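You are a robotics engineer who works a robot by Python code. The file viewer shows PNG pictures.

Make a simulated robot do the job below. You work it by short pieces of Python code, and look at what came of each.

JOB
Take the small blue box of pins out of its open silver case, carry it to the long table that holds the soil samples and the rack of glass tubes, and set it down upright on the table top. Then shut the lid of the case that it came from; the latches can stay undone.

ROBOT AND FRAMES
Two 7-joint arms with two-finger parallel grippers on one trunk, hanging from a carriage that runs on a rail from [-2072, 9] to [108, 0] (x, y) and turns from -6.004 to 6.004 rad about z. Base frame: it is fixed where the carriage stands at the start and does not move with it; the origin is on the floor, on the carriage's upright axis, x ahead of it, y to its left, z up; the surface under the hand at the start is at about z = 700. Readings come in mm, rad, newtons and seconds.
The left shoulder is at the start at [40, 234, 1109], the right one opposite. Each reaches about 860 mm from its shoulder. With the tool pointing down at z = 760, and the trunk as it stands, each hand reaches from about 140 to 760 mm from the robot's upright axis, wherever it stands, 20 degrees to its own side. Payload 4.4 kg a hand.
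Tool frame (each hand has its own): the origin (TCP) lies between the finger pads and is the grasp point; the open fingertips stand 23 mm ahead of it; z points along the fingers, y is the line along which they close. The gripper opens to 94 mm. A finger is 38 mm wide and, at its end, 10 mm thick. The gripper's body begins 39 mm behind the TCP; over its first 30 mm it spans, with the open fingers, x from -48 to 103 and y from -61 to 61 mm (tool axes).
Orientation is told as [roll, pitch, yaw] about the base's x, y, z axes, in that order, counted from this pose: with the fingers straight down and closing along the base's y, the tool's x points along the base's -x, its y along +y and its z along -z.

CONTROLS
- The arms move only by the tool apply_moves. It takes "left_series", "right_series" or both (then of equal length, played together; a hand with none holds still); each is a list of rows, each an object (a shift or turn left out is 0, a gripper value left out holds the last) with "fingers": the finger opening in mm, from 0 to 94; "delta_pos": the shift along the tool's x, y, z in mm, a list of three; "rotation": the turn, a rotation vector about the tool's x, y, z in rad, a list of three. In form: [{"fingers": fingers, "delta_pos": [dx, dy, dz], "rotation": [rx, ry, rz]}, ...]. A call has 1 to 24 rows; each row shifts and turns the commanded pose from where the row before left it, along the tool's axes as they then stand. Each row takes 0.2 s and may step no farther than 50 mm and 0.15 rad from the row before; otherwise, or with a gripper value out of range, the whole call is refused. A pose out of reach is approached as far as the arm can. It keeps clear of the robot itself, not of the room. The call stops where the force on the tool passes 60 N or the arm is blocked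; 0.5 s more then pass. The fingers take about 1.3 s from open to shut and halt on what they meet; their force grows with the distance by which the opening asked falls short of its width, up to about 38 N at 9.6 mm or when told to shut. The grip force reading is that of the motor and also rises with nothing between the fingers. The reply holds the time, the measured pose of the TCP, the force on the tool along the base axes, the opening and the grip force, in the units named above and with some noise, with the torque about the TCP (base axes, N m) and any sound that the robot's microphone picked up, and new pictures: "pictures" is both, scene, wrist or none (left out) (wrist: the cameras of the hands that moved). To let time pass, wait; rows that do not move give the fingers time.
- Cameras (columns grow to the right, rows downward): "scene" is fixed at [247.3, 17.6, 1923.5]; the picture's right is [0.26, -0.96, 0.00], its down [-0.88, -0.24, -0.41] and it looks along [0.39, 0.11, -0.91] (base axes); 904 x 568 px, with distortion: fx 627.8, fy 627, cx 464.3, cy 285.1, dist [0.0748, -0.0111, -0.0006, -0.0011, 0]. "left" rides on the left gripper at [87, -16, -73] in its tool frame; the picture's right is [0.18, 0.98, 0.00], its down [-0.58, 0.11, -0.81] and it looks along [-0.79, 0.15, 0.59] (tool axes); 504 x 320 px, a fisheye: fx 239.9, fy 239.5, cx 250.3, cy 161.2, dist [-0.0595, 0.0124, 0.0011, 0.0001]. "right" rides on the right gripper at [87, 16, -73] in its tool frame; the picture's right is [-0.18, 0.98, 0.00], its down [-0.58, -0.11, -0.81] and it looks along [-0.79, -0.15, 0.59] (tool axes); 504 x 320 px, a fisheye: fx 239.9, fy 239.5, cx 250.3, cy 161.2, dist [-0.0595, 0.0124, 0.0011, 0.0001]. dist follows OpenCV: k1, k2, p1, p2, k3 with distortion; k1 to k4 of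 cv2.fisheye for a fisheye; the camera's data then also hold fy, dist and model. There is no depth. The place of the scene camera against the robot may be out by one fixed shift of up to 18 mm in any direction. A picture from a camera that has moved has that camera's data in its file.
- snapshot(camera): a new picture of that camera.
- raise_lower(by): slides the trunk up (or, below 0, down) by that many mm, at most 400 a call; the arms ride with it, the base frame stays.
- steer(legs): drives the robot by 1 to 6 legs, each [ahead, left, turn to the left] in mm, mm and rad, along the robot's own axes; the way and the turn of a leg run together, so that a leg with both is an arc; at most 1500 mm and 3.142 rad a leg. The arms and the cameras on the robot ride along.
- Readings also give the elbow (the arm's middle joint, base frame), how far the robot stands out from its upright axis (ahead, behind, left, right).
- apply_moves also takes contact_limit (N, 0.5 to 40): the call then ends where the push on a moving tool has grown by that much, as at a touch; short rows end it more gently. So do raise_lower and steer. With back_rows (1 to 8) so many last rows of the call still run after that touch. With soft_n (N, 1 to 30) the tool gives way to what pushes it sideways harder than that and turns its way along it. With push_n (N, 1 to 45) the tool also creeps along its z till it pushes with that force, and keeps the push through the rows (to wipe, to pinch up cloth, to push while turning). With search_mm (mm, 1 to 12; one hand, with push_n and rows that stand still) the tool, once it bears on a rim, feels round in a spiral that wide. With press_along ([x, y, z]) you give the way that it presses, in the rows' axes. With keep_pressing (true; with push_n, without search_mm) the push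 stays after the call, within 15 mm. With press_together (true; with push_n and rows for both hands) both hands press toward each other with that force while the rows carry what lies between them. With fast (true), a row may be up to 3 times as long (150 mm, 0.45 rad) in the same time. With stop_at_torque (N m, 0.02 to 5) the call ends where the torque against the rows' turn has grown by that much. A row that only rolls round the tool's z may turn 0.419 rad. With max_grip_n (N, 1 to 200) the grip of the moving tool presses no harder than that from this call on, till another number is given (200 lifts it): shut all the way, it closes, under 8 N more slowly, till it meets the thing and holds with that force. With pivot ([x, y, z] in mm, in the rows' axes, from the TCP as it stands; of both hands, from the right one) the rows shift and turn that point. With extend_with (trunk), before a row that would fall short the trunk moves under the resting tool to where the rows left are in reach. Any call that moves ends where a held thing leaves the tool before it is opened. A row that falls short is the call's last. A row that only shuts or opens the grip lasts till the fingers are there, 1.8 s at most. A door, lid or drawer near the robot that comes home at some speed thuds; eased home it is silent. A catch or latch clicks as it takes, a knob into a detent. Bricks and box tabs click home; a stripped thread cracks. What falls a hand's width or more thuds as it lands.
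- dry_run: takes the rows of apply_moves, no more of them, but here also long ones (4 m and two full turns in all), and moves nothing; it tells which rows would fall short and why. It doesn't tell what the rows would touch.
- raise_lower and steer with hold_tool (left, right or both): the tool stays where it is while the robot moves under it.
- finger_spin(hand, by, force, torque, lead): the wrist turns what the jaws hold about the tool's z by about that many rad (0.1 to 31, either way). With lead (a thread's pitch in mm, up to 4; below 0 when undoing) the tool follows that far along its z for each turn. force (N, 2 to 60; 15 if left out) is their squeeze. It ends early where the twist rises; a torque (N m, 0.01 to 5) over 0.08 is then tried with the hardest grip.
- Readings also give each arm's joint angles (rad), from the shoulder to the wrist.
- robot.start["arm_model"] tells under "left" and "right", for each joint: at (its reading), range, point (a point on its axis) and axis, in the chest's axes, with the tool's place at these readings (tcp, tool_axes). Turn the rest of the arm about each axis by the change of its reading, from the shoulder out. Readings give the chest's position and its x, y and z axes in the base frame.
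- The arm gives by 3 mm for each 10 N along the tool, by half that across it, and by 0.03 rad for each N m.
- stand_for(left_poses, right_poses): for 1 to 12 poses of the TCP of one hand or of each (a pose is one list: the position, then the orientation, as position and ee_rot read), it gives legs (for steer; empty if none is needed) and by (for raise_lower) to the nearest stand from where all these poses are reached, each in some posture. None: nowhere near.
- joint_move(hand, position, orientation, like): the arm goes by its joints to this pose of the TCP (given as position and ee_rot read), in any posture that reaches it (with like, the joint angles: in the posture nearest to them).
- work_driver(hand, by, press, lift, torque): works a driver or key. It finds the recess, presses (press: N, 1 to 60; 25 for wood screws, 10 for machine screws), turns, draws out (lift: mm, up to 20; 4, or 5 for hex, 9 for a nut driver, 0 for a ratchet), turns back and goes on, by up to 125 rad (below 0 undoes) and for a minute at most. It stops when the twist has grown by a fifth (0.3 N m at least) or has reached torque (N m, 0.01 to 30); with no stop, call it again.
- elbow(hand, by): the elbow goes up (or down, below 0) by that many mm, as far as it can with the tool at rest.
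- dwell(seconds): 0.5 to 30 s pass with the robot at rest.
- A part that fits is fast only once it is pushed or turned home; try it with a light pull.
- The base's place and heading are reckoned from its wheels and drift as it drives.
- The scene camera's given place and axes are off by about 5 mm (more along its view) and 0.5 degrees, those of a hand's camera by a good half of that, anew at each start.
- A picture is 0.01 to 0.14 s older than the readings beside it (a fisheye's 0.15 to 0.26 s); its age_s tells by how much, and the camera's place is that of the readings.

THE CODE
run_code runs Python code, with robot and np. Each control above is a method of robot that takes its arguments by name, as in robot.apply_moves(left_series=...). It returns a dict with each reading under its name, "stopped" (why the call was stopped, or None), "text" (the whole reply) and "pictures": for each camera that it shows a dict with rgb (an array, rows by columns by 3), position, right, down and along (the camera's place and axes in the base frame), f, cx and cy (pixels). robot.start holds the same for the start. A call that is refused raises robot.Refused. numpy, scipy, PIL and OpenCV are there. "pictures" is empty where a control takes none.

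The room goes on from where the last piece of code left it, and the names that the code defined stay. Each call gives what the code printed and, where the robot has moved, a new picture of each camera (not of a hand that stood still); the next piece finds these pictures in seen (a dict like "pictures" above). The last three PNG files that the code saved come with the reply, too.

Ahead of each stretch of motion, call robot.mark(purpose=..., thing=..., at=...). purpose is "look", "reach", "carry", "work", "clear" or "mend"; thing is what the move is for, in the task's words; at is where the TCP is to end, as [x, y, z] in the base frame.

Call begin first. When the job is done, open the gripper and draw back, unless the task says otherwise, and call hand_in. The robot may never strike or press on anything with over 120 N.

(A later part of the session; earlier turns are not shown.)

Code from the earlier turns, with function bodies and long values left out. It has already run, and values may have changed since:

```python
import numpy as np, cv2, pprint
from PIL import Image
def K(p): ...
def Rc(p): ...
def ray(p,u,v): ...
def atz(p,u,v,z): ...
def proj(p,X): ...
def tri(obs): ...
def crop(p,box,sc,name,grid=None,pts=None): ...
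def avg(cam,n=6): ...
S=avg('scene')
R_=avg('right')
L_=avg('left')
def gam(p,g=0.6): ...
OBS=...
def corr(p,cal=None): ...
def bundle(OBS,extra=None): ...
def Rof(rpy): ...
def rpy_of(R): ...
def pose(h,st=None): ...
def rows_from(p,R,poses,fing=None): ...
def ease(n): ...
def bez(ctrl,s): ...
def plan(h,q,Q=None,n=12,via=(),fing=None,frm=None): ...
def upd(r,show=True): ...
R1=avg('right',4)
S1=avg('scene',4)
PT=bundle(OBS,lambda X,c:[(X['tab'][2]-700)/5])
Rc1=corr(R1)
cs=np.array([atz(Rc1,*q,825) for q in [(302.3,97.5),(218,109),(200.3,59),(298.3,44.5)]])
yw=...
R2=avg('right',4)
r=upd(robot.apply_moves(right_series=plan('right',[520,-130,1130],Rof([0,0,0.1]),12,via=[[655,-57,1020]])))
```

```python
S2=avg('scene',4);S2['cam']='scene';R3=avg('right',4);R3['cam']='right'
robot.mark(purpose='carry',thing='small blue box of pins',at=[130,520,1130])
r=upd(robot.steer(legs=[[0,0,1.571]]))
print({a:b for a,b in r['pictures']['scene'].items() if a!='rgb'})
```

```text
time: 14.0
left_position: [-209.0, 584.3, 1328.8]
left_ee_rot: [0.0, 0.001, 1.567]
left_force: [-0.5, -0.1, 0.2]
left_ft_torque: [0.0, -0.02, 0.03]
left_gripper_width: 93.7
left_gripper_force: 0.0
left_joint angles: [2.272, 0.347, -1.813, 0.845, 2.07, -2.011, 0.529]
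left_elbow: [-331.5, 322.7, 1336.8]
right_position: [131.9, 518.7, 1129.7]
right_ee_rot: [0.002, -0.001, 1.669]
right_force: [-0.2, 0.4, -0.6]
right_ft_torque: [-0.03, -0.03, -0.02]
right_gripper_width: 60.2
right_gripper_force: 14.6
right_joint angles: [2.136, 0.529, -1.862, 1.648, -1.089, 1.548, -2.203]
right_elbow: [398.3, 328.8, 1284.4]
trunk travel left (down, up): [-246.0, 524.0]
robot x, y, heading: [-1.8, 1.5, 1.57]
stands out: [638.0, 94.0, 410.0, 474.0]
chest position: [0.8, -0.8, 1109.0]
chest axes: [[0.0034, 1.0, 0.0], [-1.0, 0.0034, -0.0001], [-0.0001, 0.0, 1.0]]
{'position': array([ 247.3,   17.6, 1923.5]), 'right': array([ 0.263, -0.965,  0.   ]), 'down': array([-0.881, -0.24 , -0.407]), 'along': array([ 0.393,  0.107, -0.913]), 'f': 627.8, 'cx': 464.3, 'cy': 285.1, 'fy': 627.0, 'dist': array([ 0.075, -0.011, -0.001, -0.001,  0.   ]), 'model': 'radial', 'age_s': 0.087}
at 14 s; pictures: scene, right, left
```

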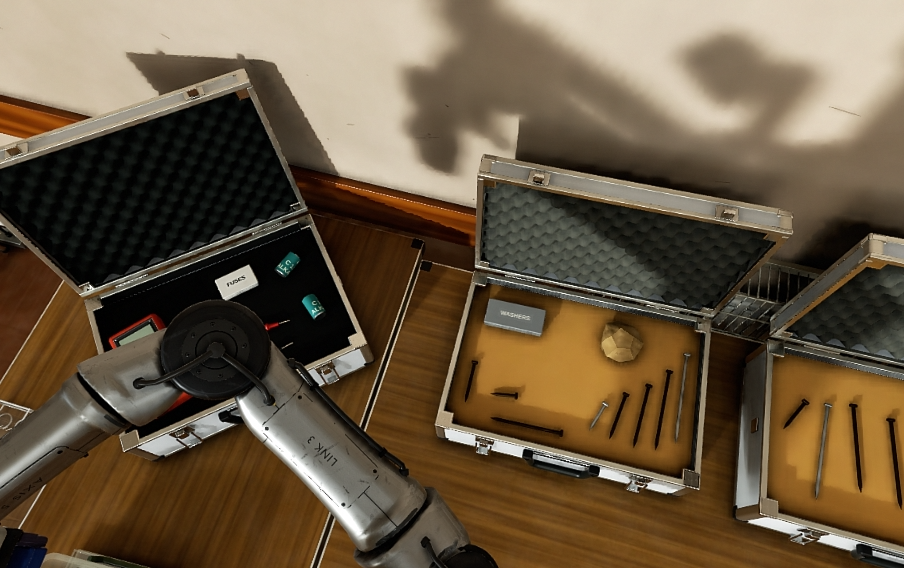

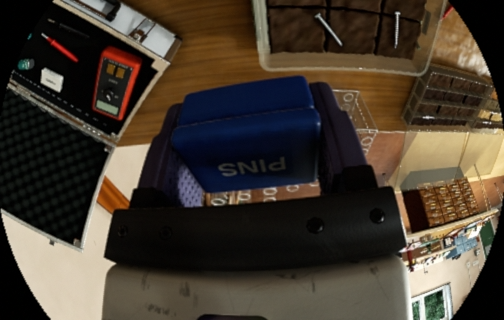

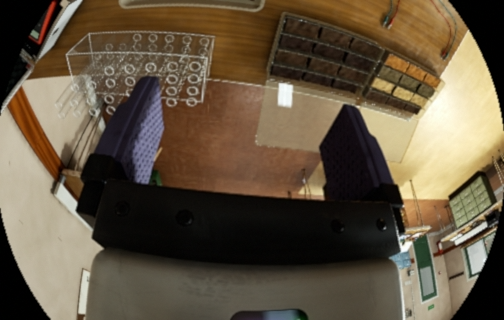

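```python
S3=avg('scene',4);S3['cam']='scene';R4=avg('right',6);R4['cam']='right';L4=avg('left',6);L4['cam']='left'
crop(gam(L4,.75),(0,0,504,320),3,'a.png',20)
crop(gam(R4,.75),(0,0,504,320),3,'b.png',20)
def ortho(p,z,xr,yr,res=2.):
    xs=np.arange(xr[0],xr[1],res);ys=np.arange(yr[1],yr[0],-res)
    X,Y=np.meshgrid(xs,ys);P=np.stack([X.ravel(),Y.ravel(),np.full(X.size,z)],1)
    q=corr(p);uv=proj(q,P).astype(np.float32)
    if p['model']!='fisheye':
        c=(P-q['position'])@Rc(q); uv[np.hypot(c[:,0],c[:,1])>1.1*c[:,2]]=-10
    a=cv2.remap(gam(p,.75),uv[:,0].reshape(X.shape),uv[:,1].reshape(X.shape),cv2.INTER_CUBIC)
    for x in range(int(np.ceil(xr[0]/100)*100),xr[1],100):
        cv2.putText(a,str(x),(int((x-xr[0])/res)-12,12),0,.38,(0,255,0),1)
        for y in range(int(np.ceil(yr[0]/100)*100),yr[1],100):
            cv2.circle(a,(int((x-xr[0])/res),int((yr[1]-y)/res)),1,(0,255,0),-1); cv2.putText(a,str(y),(0,int((yr[1]-y)/res)+4),0,.38,(0,255,0),1)
    return a
Image.fromarray(np.vstack([ortho(p,700,(-1400,1000),(150,1100),1.8) for p in(S3,R4,L4)])).save('c.png')
```

```text
at 14 s; pictures: a.png, b.png, c.png
```

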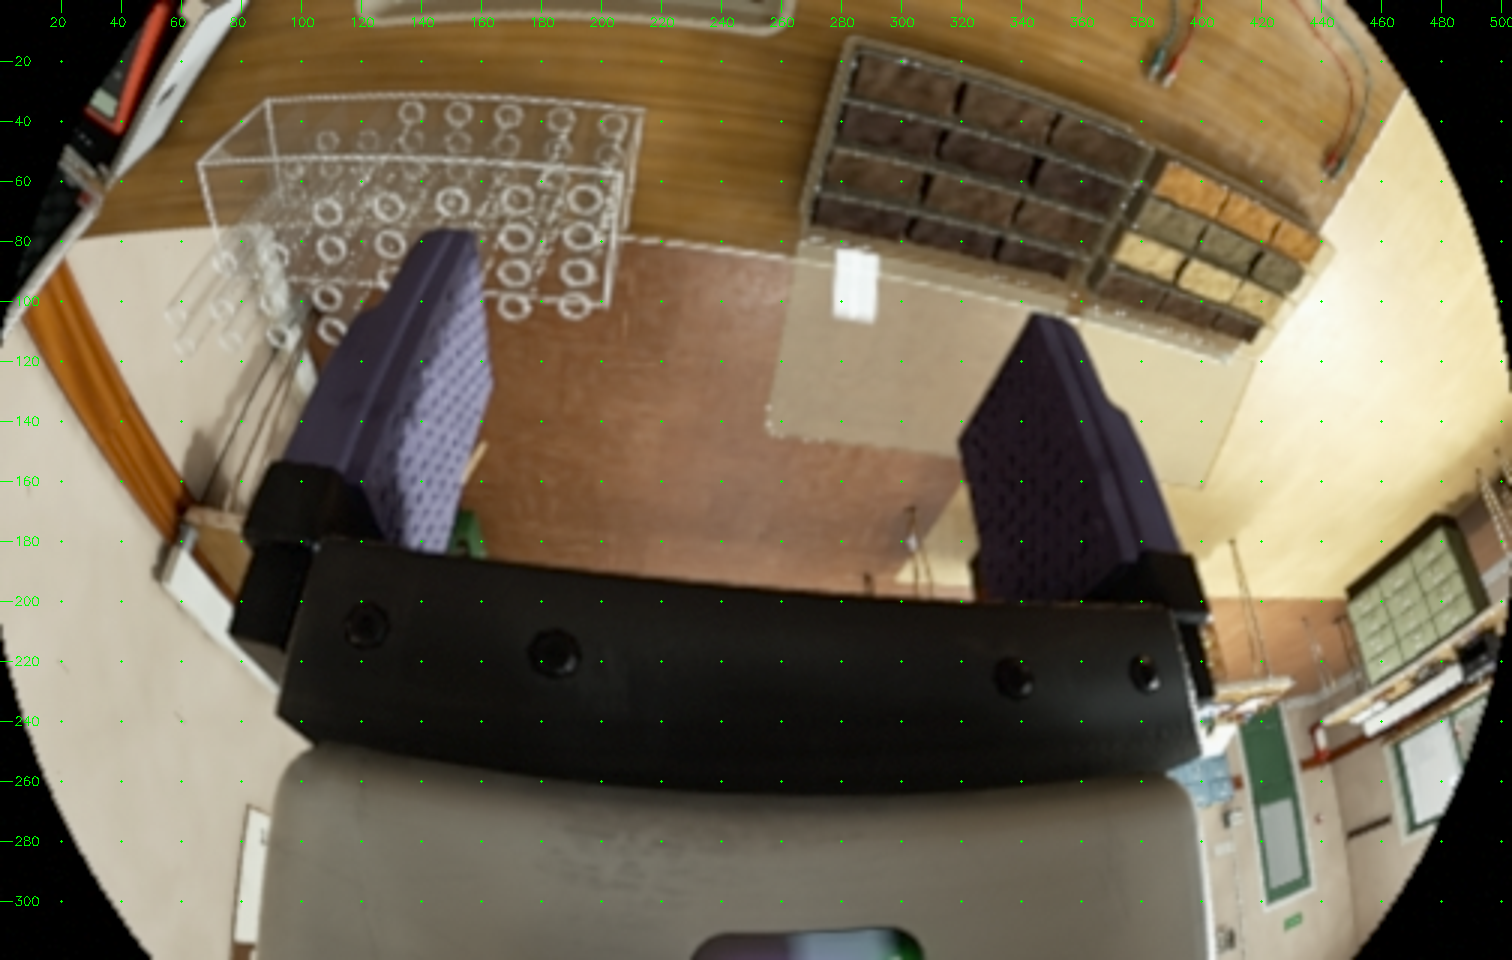

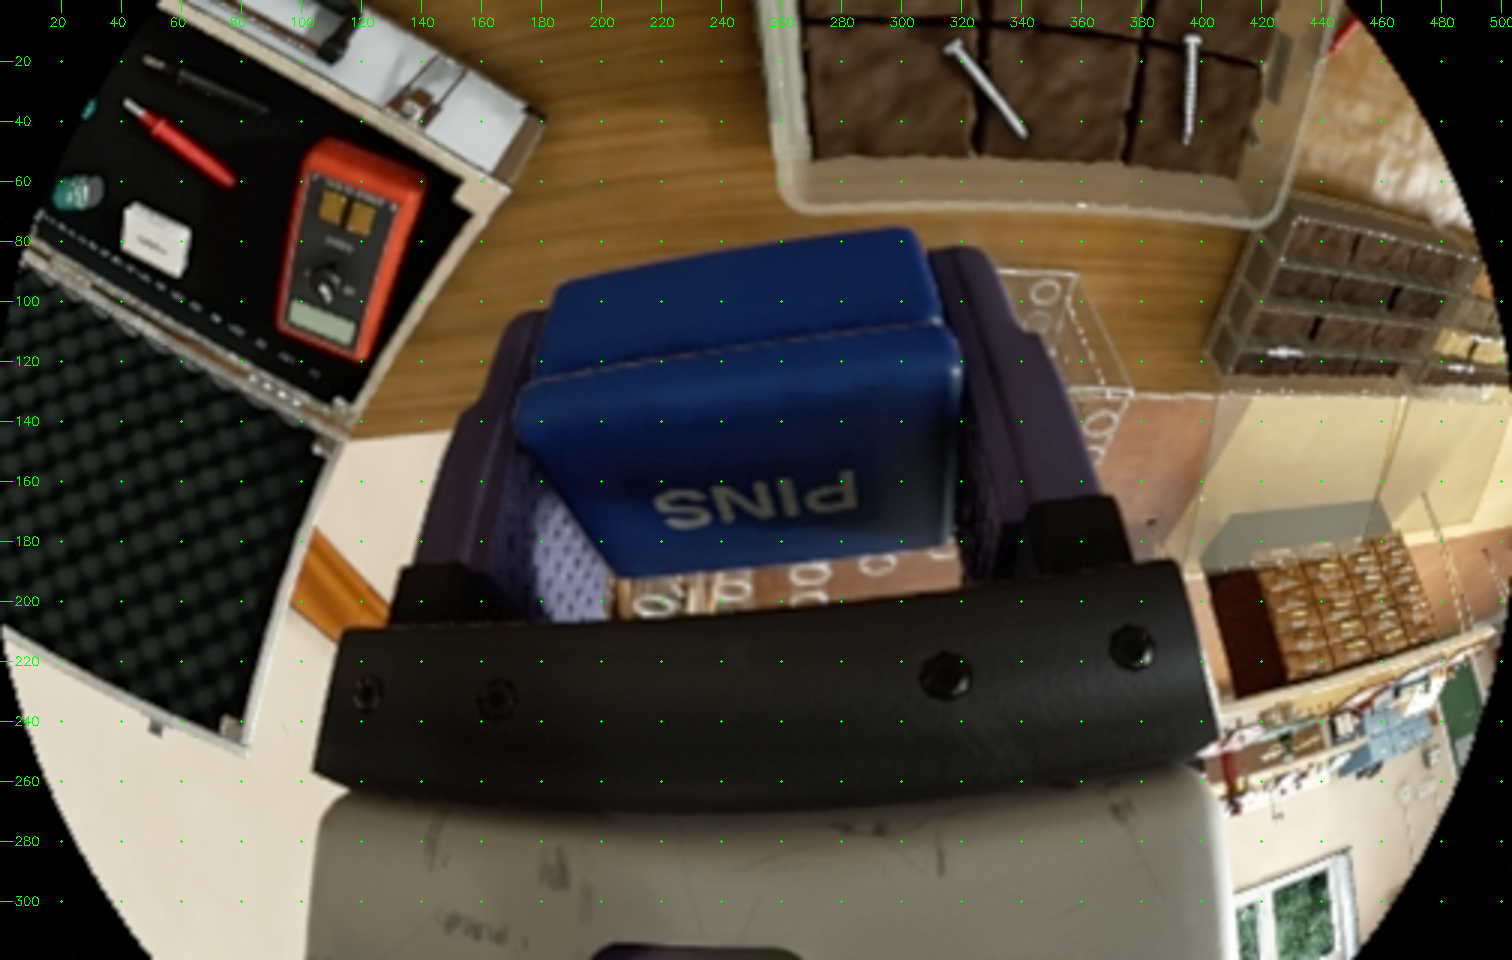

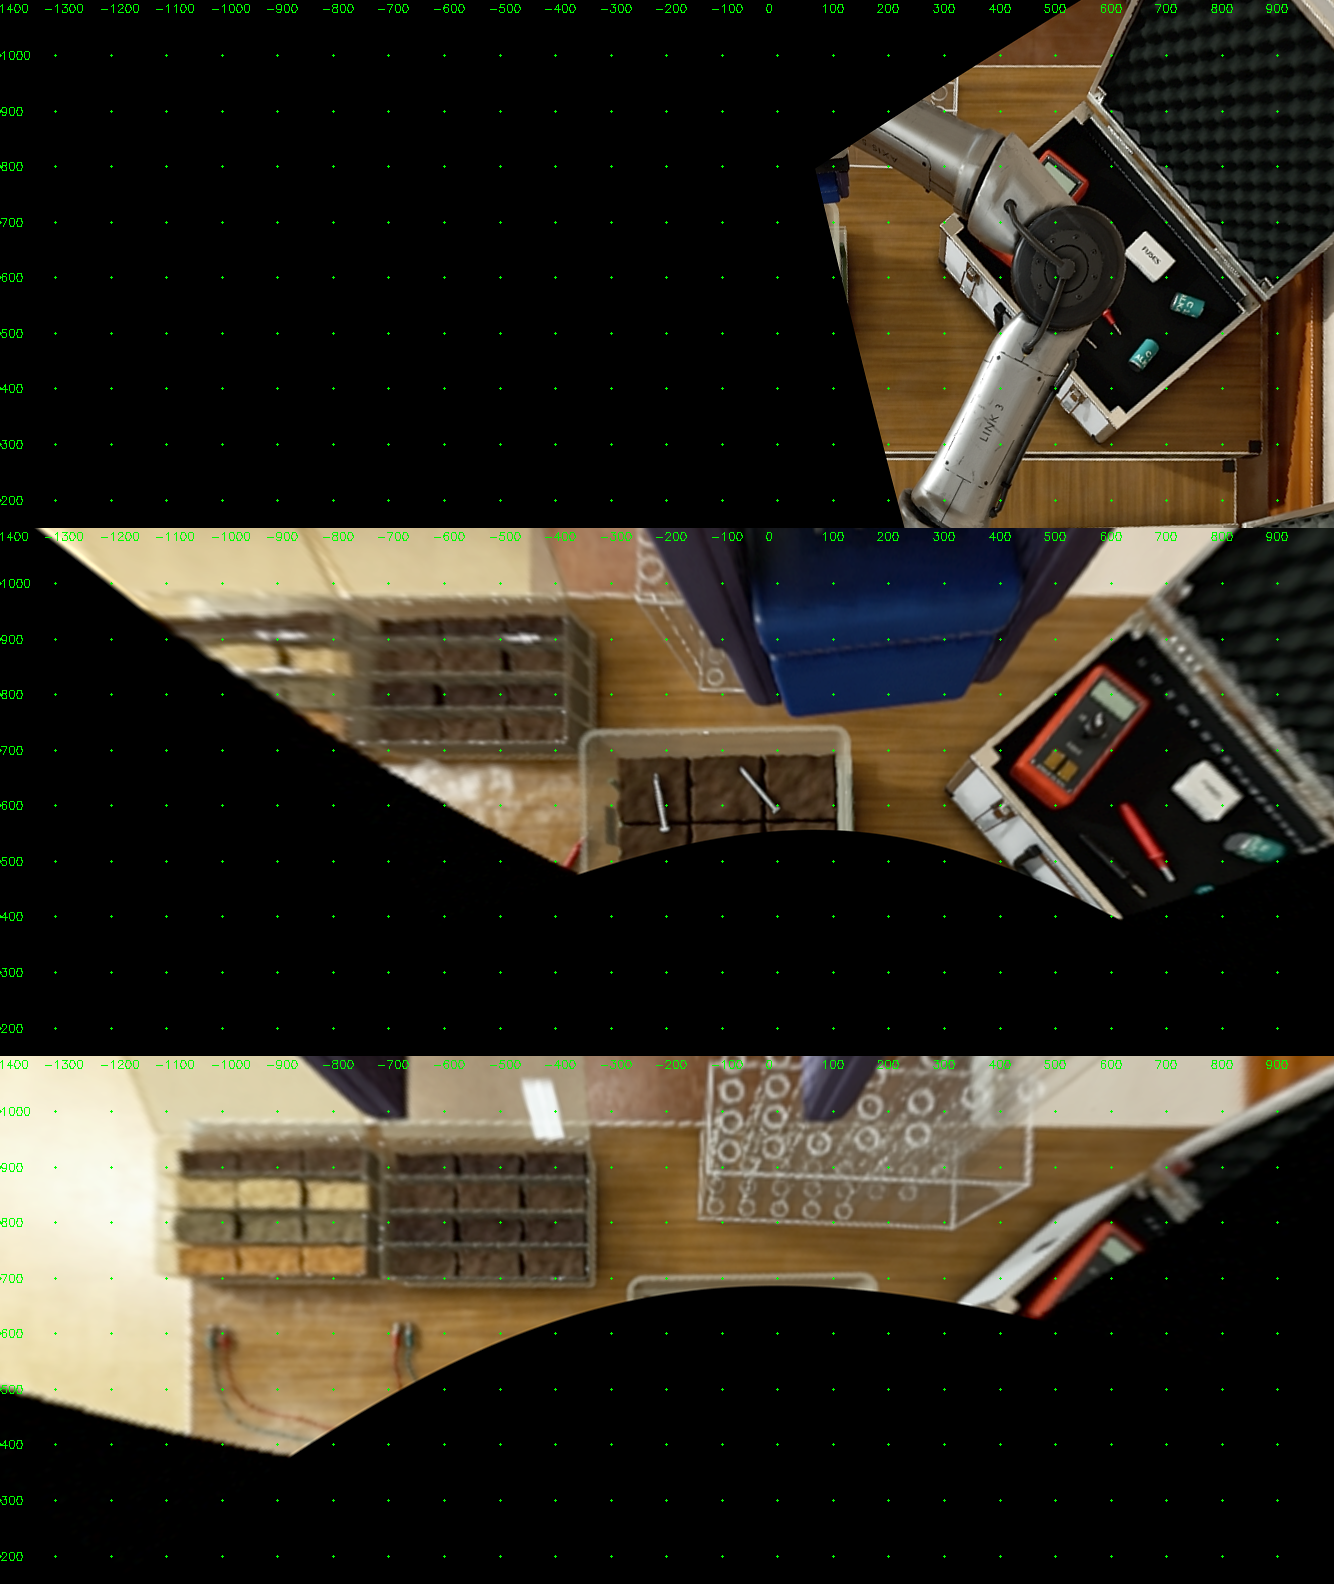

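```python
ims=[ortho(p,700,(0,700),(150,800),1.0) for p in(S2,S3)]
for a in ims: cv2.rectangle(a,(280-31,800-410-22),(280+31,800-410+22),(255,0,0),1)
Image.fromarray(np.hstack(ims)).save('c.png')
print(tri([(corr(S3),417,243.5),(corr(L_),259.5,55),(corr(R_),402,43)]))
print('rack corner',tri([(corr(L4),214,36),(corr(R4),358.5,91)]))
rows=plan('right',[280,410,752],Rof([0,0,1.571]),14,via=[[270,415,1100],[280,410,950]])
print(robot.dry_run(right_series=rows)['text'],max(np.linalg.norm(x['delta_pos']) for x in rows))
```

```text
(array([857.4, 296.9, 700.8]), [1.3, 1.1, 0.2])
rack corner (array([-142.3,  809.3,  698.8]), [1.4, 1.4])
every row is in reach 49.60965914013117
at 14 s; pictures: scene, c.png
```

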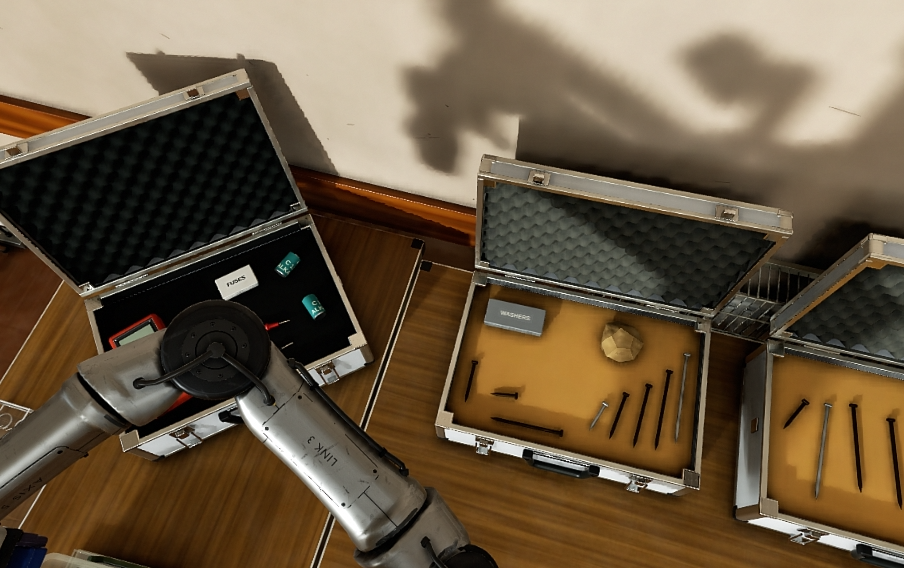

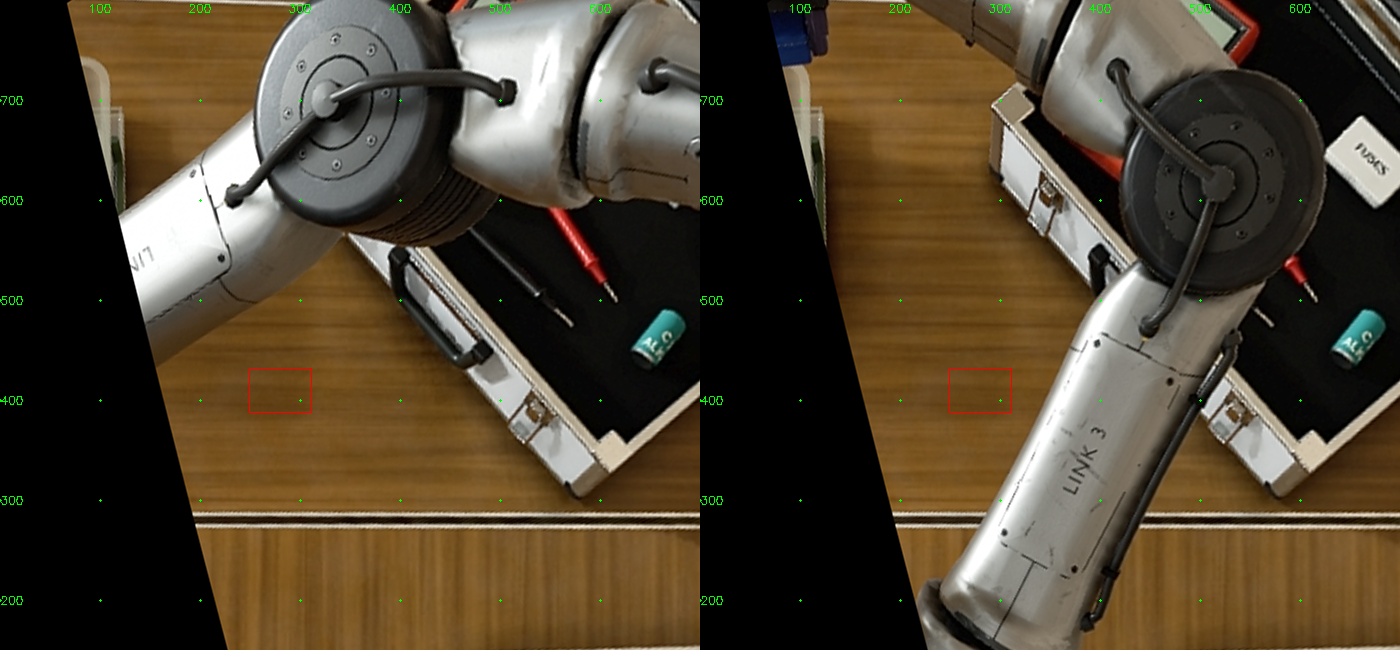

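```python
robot.mark(purpose='carry',thing='small blue box of pins',at=[275,405,733])
def brief(r,h='right'):
    print(r['time'],r['stopped'],*[ (k,r.get(h+'_'+k)) for k in('position','ee_rot','force','ft_torque','gripper_width','gripper_force')])
r=upd(robot.apply_moves(right_series=plan('right',[275,405,748],Rof([0,0,1.571]),15,via=[[265,410,1100],[275,405,950]])),False);brief(r)
if r['stopped'] is None:
    r=upd(robot.apply_moves(right_series=[{'delta_pos':[0,0,2.5]}]*10,contact_limit=3))
```

```text
17.4 None ('position', [277.1, 405.1, 748.2]) ('ee_rot', [-0.001, 0.0, 1.575]) ('force', [0.1, 0.6, -1.1]) ('ft_torque', [0.0, -0.04, -0.01]) ('gripper_width', 60.2) ('gripper_force', 14.3)
time: 20.2
left_position: [-209.3, 584.3, 1328.8]
left_ee_rot: [0.0, 0.001, 1.567]
left_force: [-0.7, 0.8, 0.3]
left_ft_torque: [0.01, 0.0, 0.0]
left_gripper_width: 93.7
left_gripper_force: 0.1
left_joint angles: [2.272, 0.349, -1.813, 0.846, 2.07, -2.011, 0.531]
left_elbow: [-333.8, 325.1, 1335.3]
right_position: [275.9, 405.5, 724.9]
right_ee_rot: [0.001, 0.001, 1.578]
right_force: [-0.5, -0.2, 0.6]
right_ft_torque: [0.05, 0.0, -0.01]
right_gripper_width: 60.2
right_gripper_force: 14.3
right_joint angles: [1.487, 0.915, -2.169, 2.005, -1.941, 1.004, -1.936]
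right_elbow: [513.8, 285.5, 1073.2]
right joints allow a turn about the tool's z of: [5.061, -1.222]
trunk travel left (down, up): [-246.0, 524.0]
robot x, y, heading: [-1.8, 1.5, 1.57]
stands out: [638.0, 94.0, 410.0, 596.0]
chest position: [0.6, -0.8, 1109.4]
chest axes: [[0.0031, 1.0, 0.0], [-1.0, 0.0031, 0.0], [0.0, 0.0, 1.0]]
stopped in row 10 (right hand): the force on the tool changed by as much as was asked; the commanded pose now lies on the row's line, as far along as the tool got
at 20 s; pictures: scene, right
```

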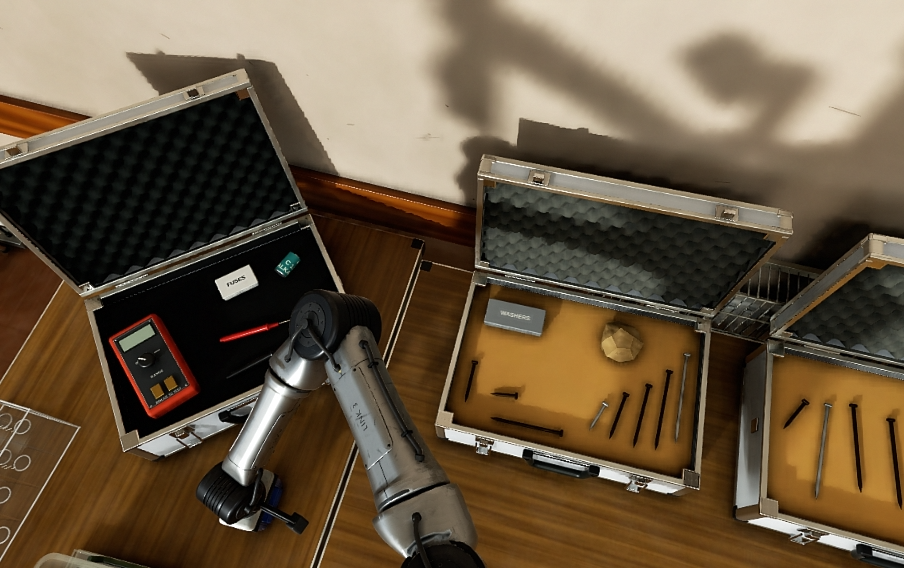

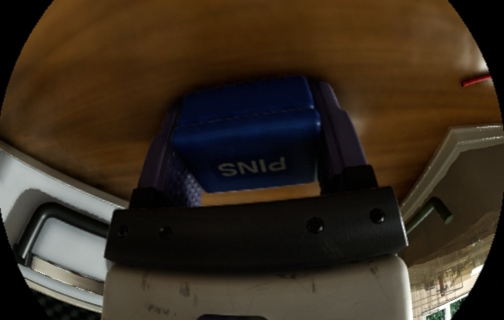

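```python
R5=avg('right',6);R5['cam']='right';S4=avg('scene',4);S4['cam']='scene'
crop(gam(R5,.55),(110,40,400,220),5,'a.png',10)
crop(gam(R2,.7),(110,40,400,220),5,'b.png',10)
crop(gam(S4,.7),(180,450,330,560),8,'c.png',10)
F=[robot.snapshot(camera='right') for i in range(8)]
print(F[0].keys()); print([f.get('right_force') for f in F])
```

```text
dict_keys(['stopped', 'text', 'taken', 'pictures'])
[None, None, None, None, None, None, None, None]
at 20 s; pictures: a.png, b.png, c.png
```

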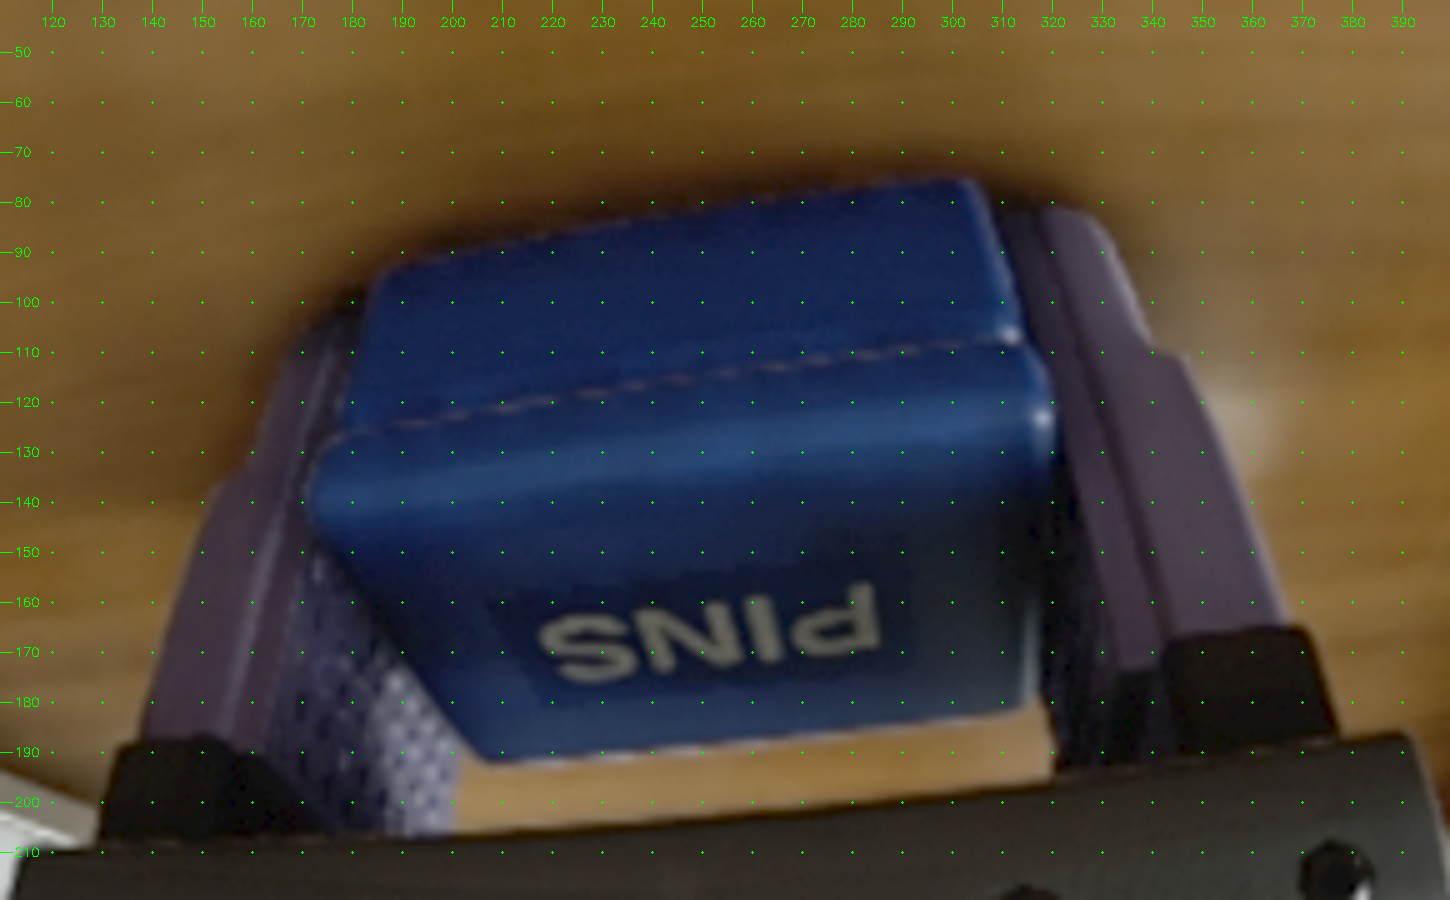

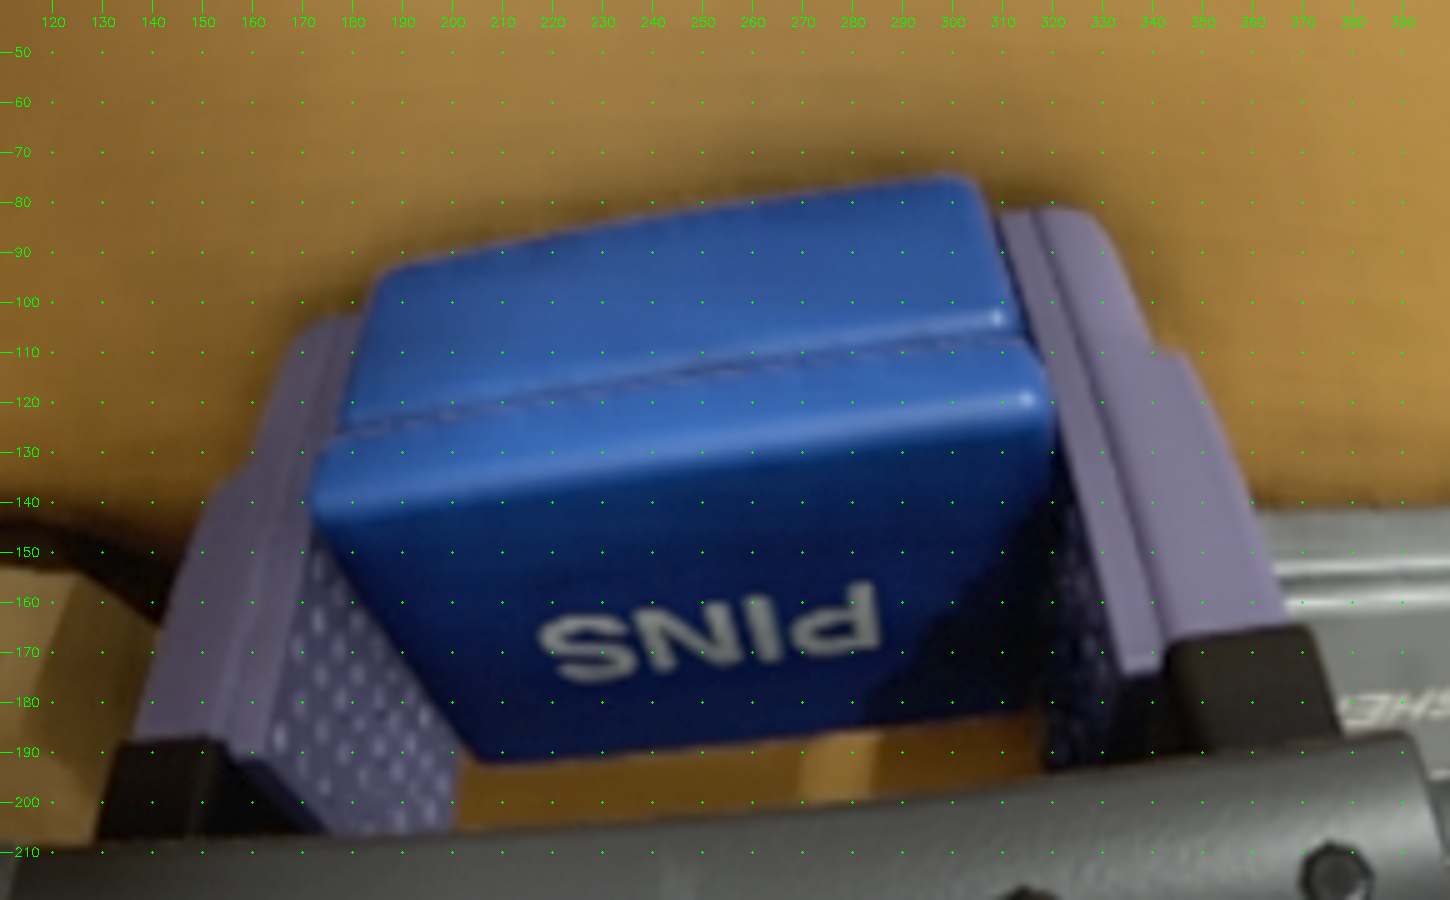

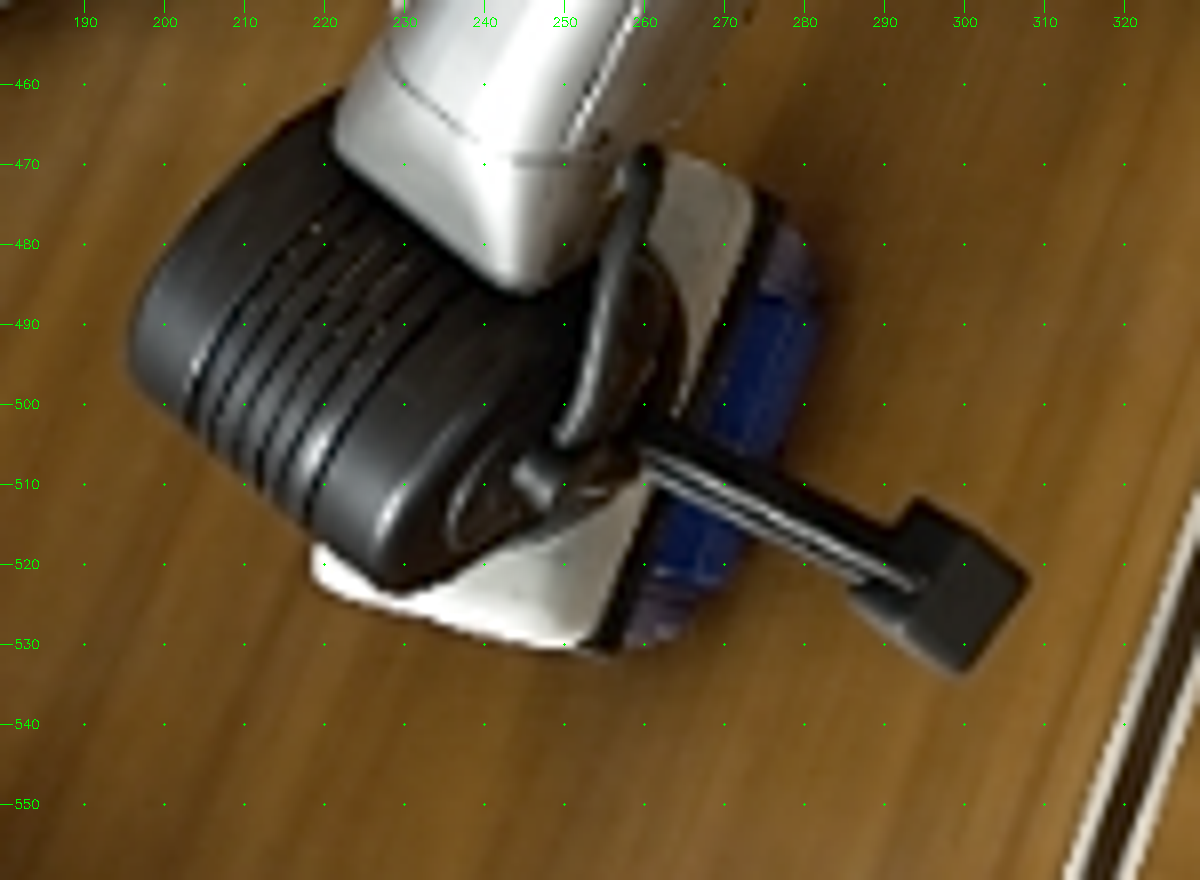

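```python
crop(gam(S4,.8),(425,395,575,485),10,'a.png',10)
crop(gam(S4,.8),(570,430,720,520),10,'b.png',10)
crop(gam(R3,.7),(90,0,450,280),4,'c.png',10)
```

```text
at 20 s; pictures: a.png, b.png, c.png
```

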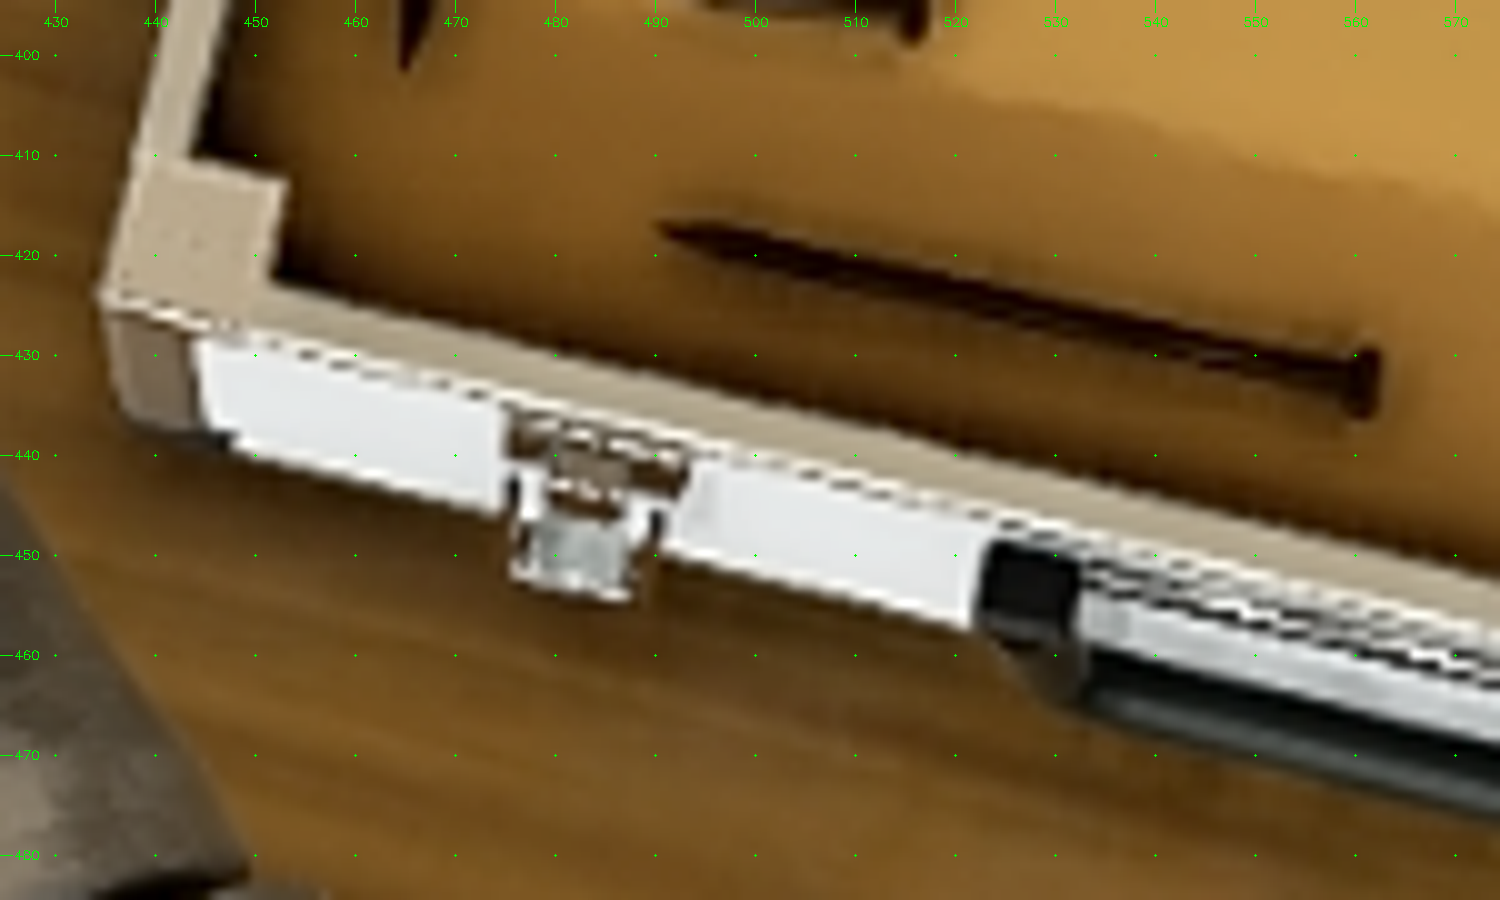

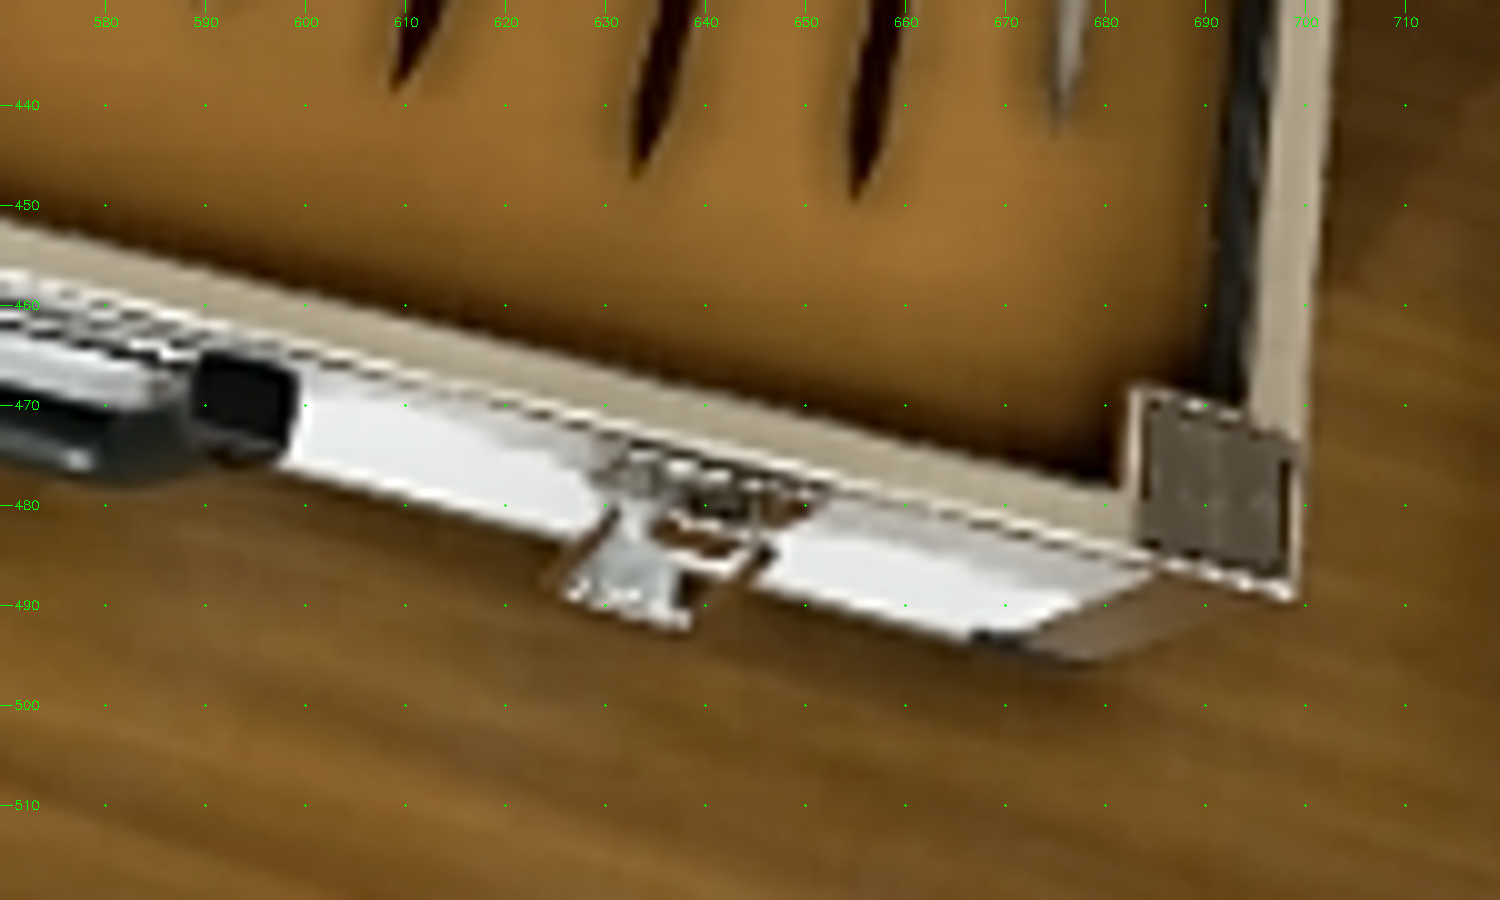

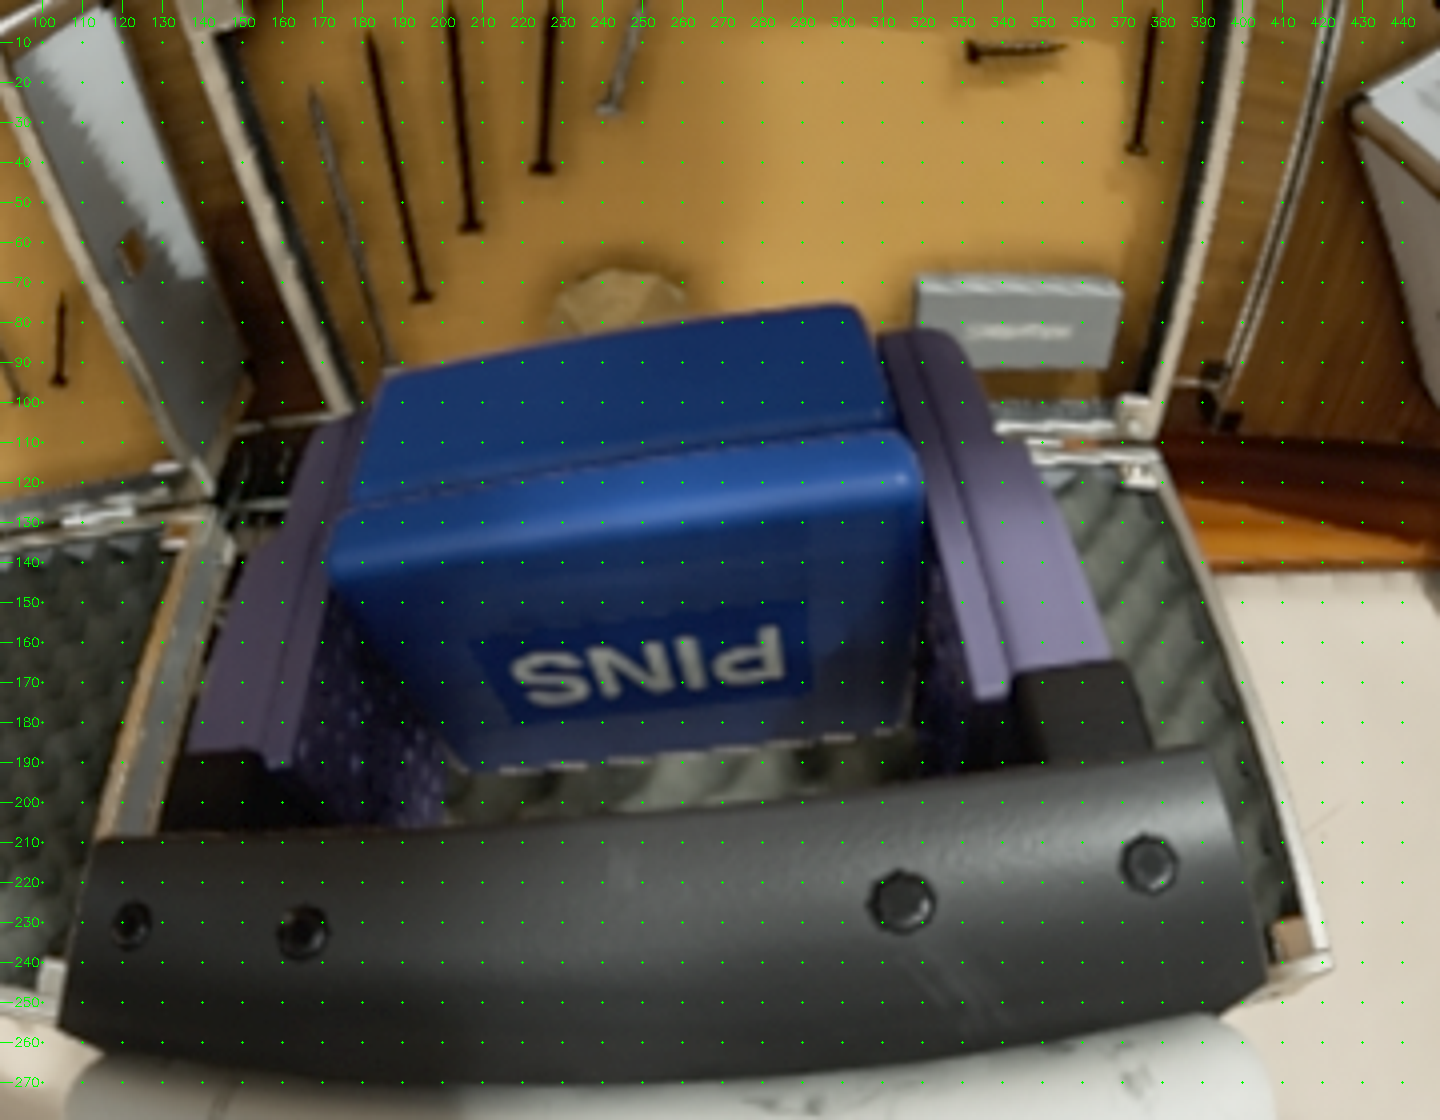

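```python
OBS['lidTLi'].append((R3,423,241)); OBS['lidBL']=[(S,474.5,268),(R_,383.5,35.5),(L_,210,42.7),(R1,416.5,167),(R3,378.5,112)]
OBS['lidTRi']=[(S,792.3,233.7),(R_,205.5,140),(L_,14,120)]
OBS['lidTRo']=[(S,792,211.5),(R_,213,153),(L_,21,129)]
OBS['rimBL']=[(S,473.5,271),(R_,383,33.8),(L_,210.5,40),(R1,417,162.3),(R3,378.5,109)]
OBS['rimBR']=[(S,711,319.5),(R1,78,175)]
OBS['rimFL']=[(S,434.2,424.3),(S,434.2,424.3)]
OBS['rimFR']=[(S,699.2,489.8),(S,699.2,489.8)]
OBS['cornFRin']=[(S,682.6,468),(R3,147,6.5)]
OBS['wBL']+=[(R1,407,134),(R3,367,91.5)]; OBS['wT'].append((R3,344,82.2)); OBS['wFL'].append((R3,370,71)); OBS['wFR'].append((R3,318.3,70))
OBS['n1']=[(S,474.3,362),(R3,373.5,36.8),(R1,441,19.5)]
OBS['n2']=[(S,604.5,403.3),(R3,241.7,27)]
OBS['n3']=[(S,625.5,394),(R3,225,41.5)]
OBS['n4']=[(S,648.3,385.5),(R3,207,56.7),(R1,93,34.5)]
OBS['n5']=[(S,668.8,371),(R3,195,74),(R1,74,70)]
_tri=tri
def tri(obs):
    if len(set(id(o[0]) for o in obs))==1: return atz(*obs[0],820),[0]
    return _tri(obs)
def extra(X,c):
    a=X['rimBL']-X['rimBR']; a/=np.linalg.norm(a)
    r=[(X['tab'][2]-700)/3,(X['pT'][2]-828.5)/1.5]
    r+=[(X[k][2]-X['rimBL'][2])/.3 for k in('rimBR','rimFL','rimFR','cornFRin')]
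    r+=list((X['lidTLi']-X['lidTRi']-(X['rimBL']-X['rimBR']))/1.)+list((X['lidTLo']-X['lidTRo']-(X['rimBL']-X['rimBR']))/1.)+list((X['rimFL']-X['rimFR']-(X['rimBL']-X['rimBR']))/1.)
    r+=[(X[k][2]-X['pT'][2]+1)/1 for k in('pBR','pBL','pFR','pFL')]
    return r
PT=bundle(OBS,extra)
for n,X in PT.items(): print(n,X.round(1))
Sc=corr(S)
for z in(760,775,790,805): print(z,[atz(Sc,*q,z).round(0)[:2] for q in [(527.5,453),(594,470),(534,466),(579,478),(482,454),(632,491)]])
print('rock',tri([(Sc,617,335),(corr(R1),140,112)]))
```

```text
cost 162.47559068170298 {'scene': array([-2.456, -6.273, -4.29 ,  0.005, -0.001, -0.   ]), 'right': array([-1.984,  0.505, -0.183,  0.003,  0.001, -0.002]), 'left': array([ 2.732,  1.365, -0.809,  0.003,  0.006,  0.002])}
lidTLi [ 782.8  146.3 1128.4]
lidTLo [ 821.8  147.1 1128.8]
latchL [ 794.8   56.  1136.6]
latchR [ 812.7 -223.5 1131.6]
hingeL [779.3  54.4 817.3]
lidBL [776.9 145.1 819.5]
wBL [725.9 102.9 811.1]
wBR [730.6  -9.  810.1]
wFL [676.  101.4 807.5]
wFR [682.2 -11.3 804.3]
wT [704.3  45.3 811.1]
pBR [683.9 -84.6 826.2]
pBL [674.1 -24.  826.5]
pT [657.8 -57.2 827.5]
tab [811.3 261.5 698.4]
wallspot [921.1 186.5 833. ]
pFR [640.1 -90.4 826.5]
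pFL [631.3 -30.2 826.3]
pFRb [641.8 -90.7 788.7]
pFLb [632.1 -31.3 791.4]
lidTRi [ 800.6 -313.1 1129. ]
lidTRo [ 839.  -311.2 1128.1]
rimBL [773.2 146.  814.6]
rimBR [ 790.6 -312.7  814.6]
rimFL [462.4 134.5 814.6]
rimFR [ 477.8 -324.6  814.6]
cornFRin [ 507.2 -300.8  814.6]
n1 [598.   97.3 797.3]
n2 [ 588.1 -153.1  787.1]
n3 [ 613.1 -185.9  793.8]
n4 [ 652.6 -233.3  749.2]
n5 [ 679.2 -260.3  777.2]
760 [array([468., -38.]), array([ 471., -159.]), array([449., -54.]), array([ 451., -136.]), array([445.,  41.]), array([ 454., -229.])]
775 [array([466., -37.]), array([ 469., -157.]), array([447., -53.]), array([ 448., -134.]), array([442.,  41.]), array([ 452., -226.])]
790 [array([463., -36.]), array([ 466., -154.]), array([444., -52.]), array([ 446., -132.]), array([440.,  41.]), array([ 449., -223.])]
805 [array([460., -36.]), array([ 463., -152.]), array([442., -51.]), array([ 443., -130.]), array([437.,  41.]), array([ 447., -220.])]
rock (array([ 706.9, -155.9,  807.5]), [11.2, 11.2])
at 20 s; pictures: none, as the robot has not moved
```

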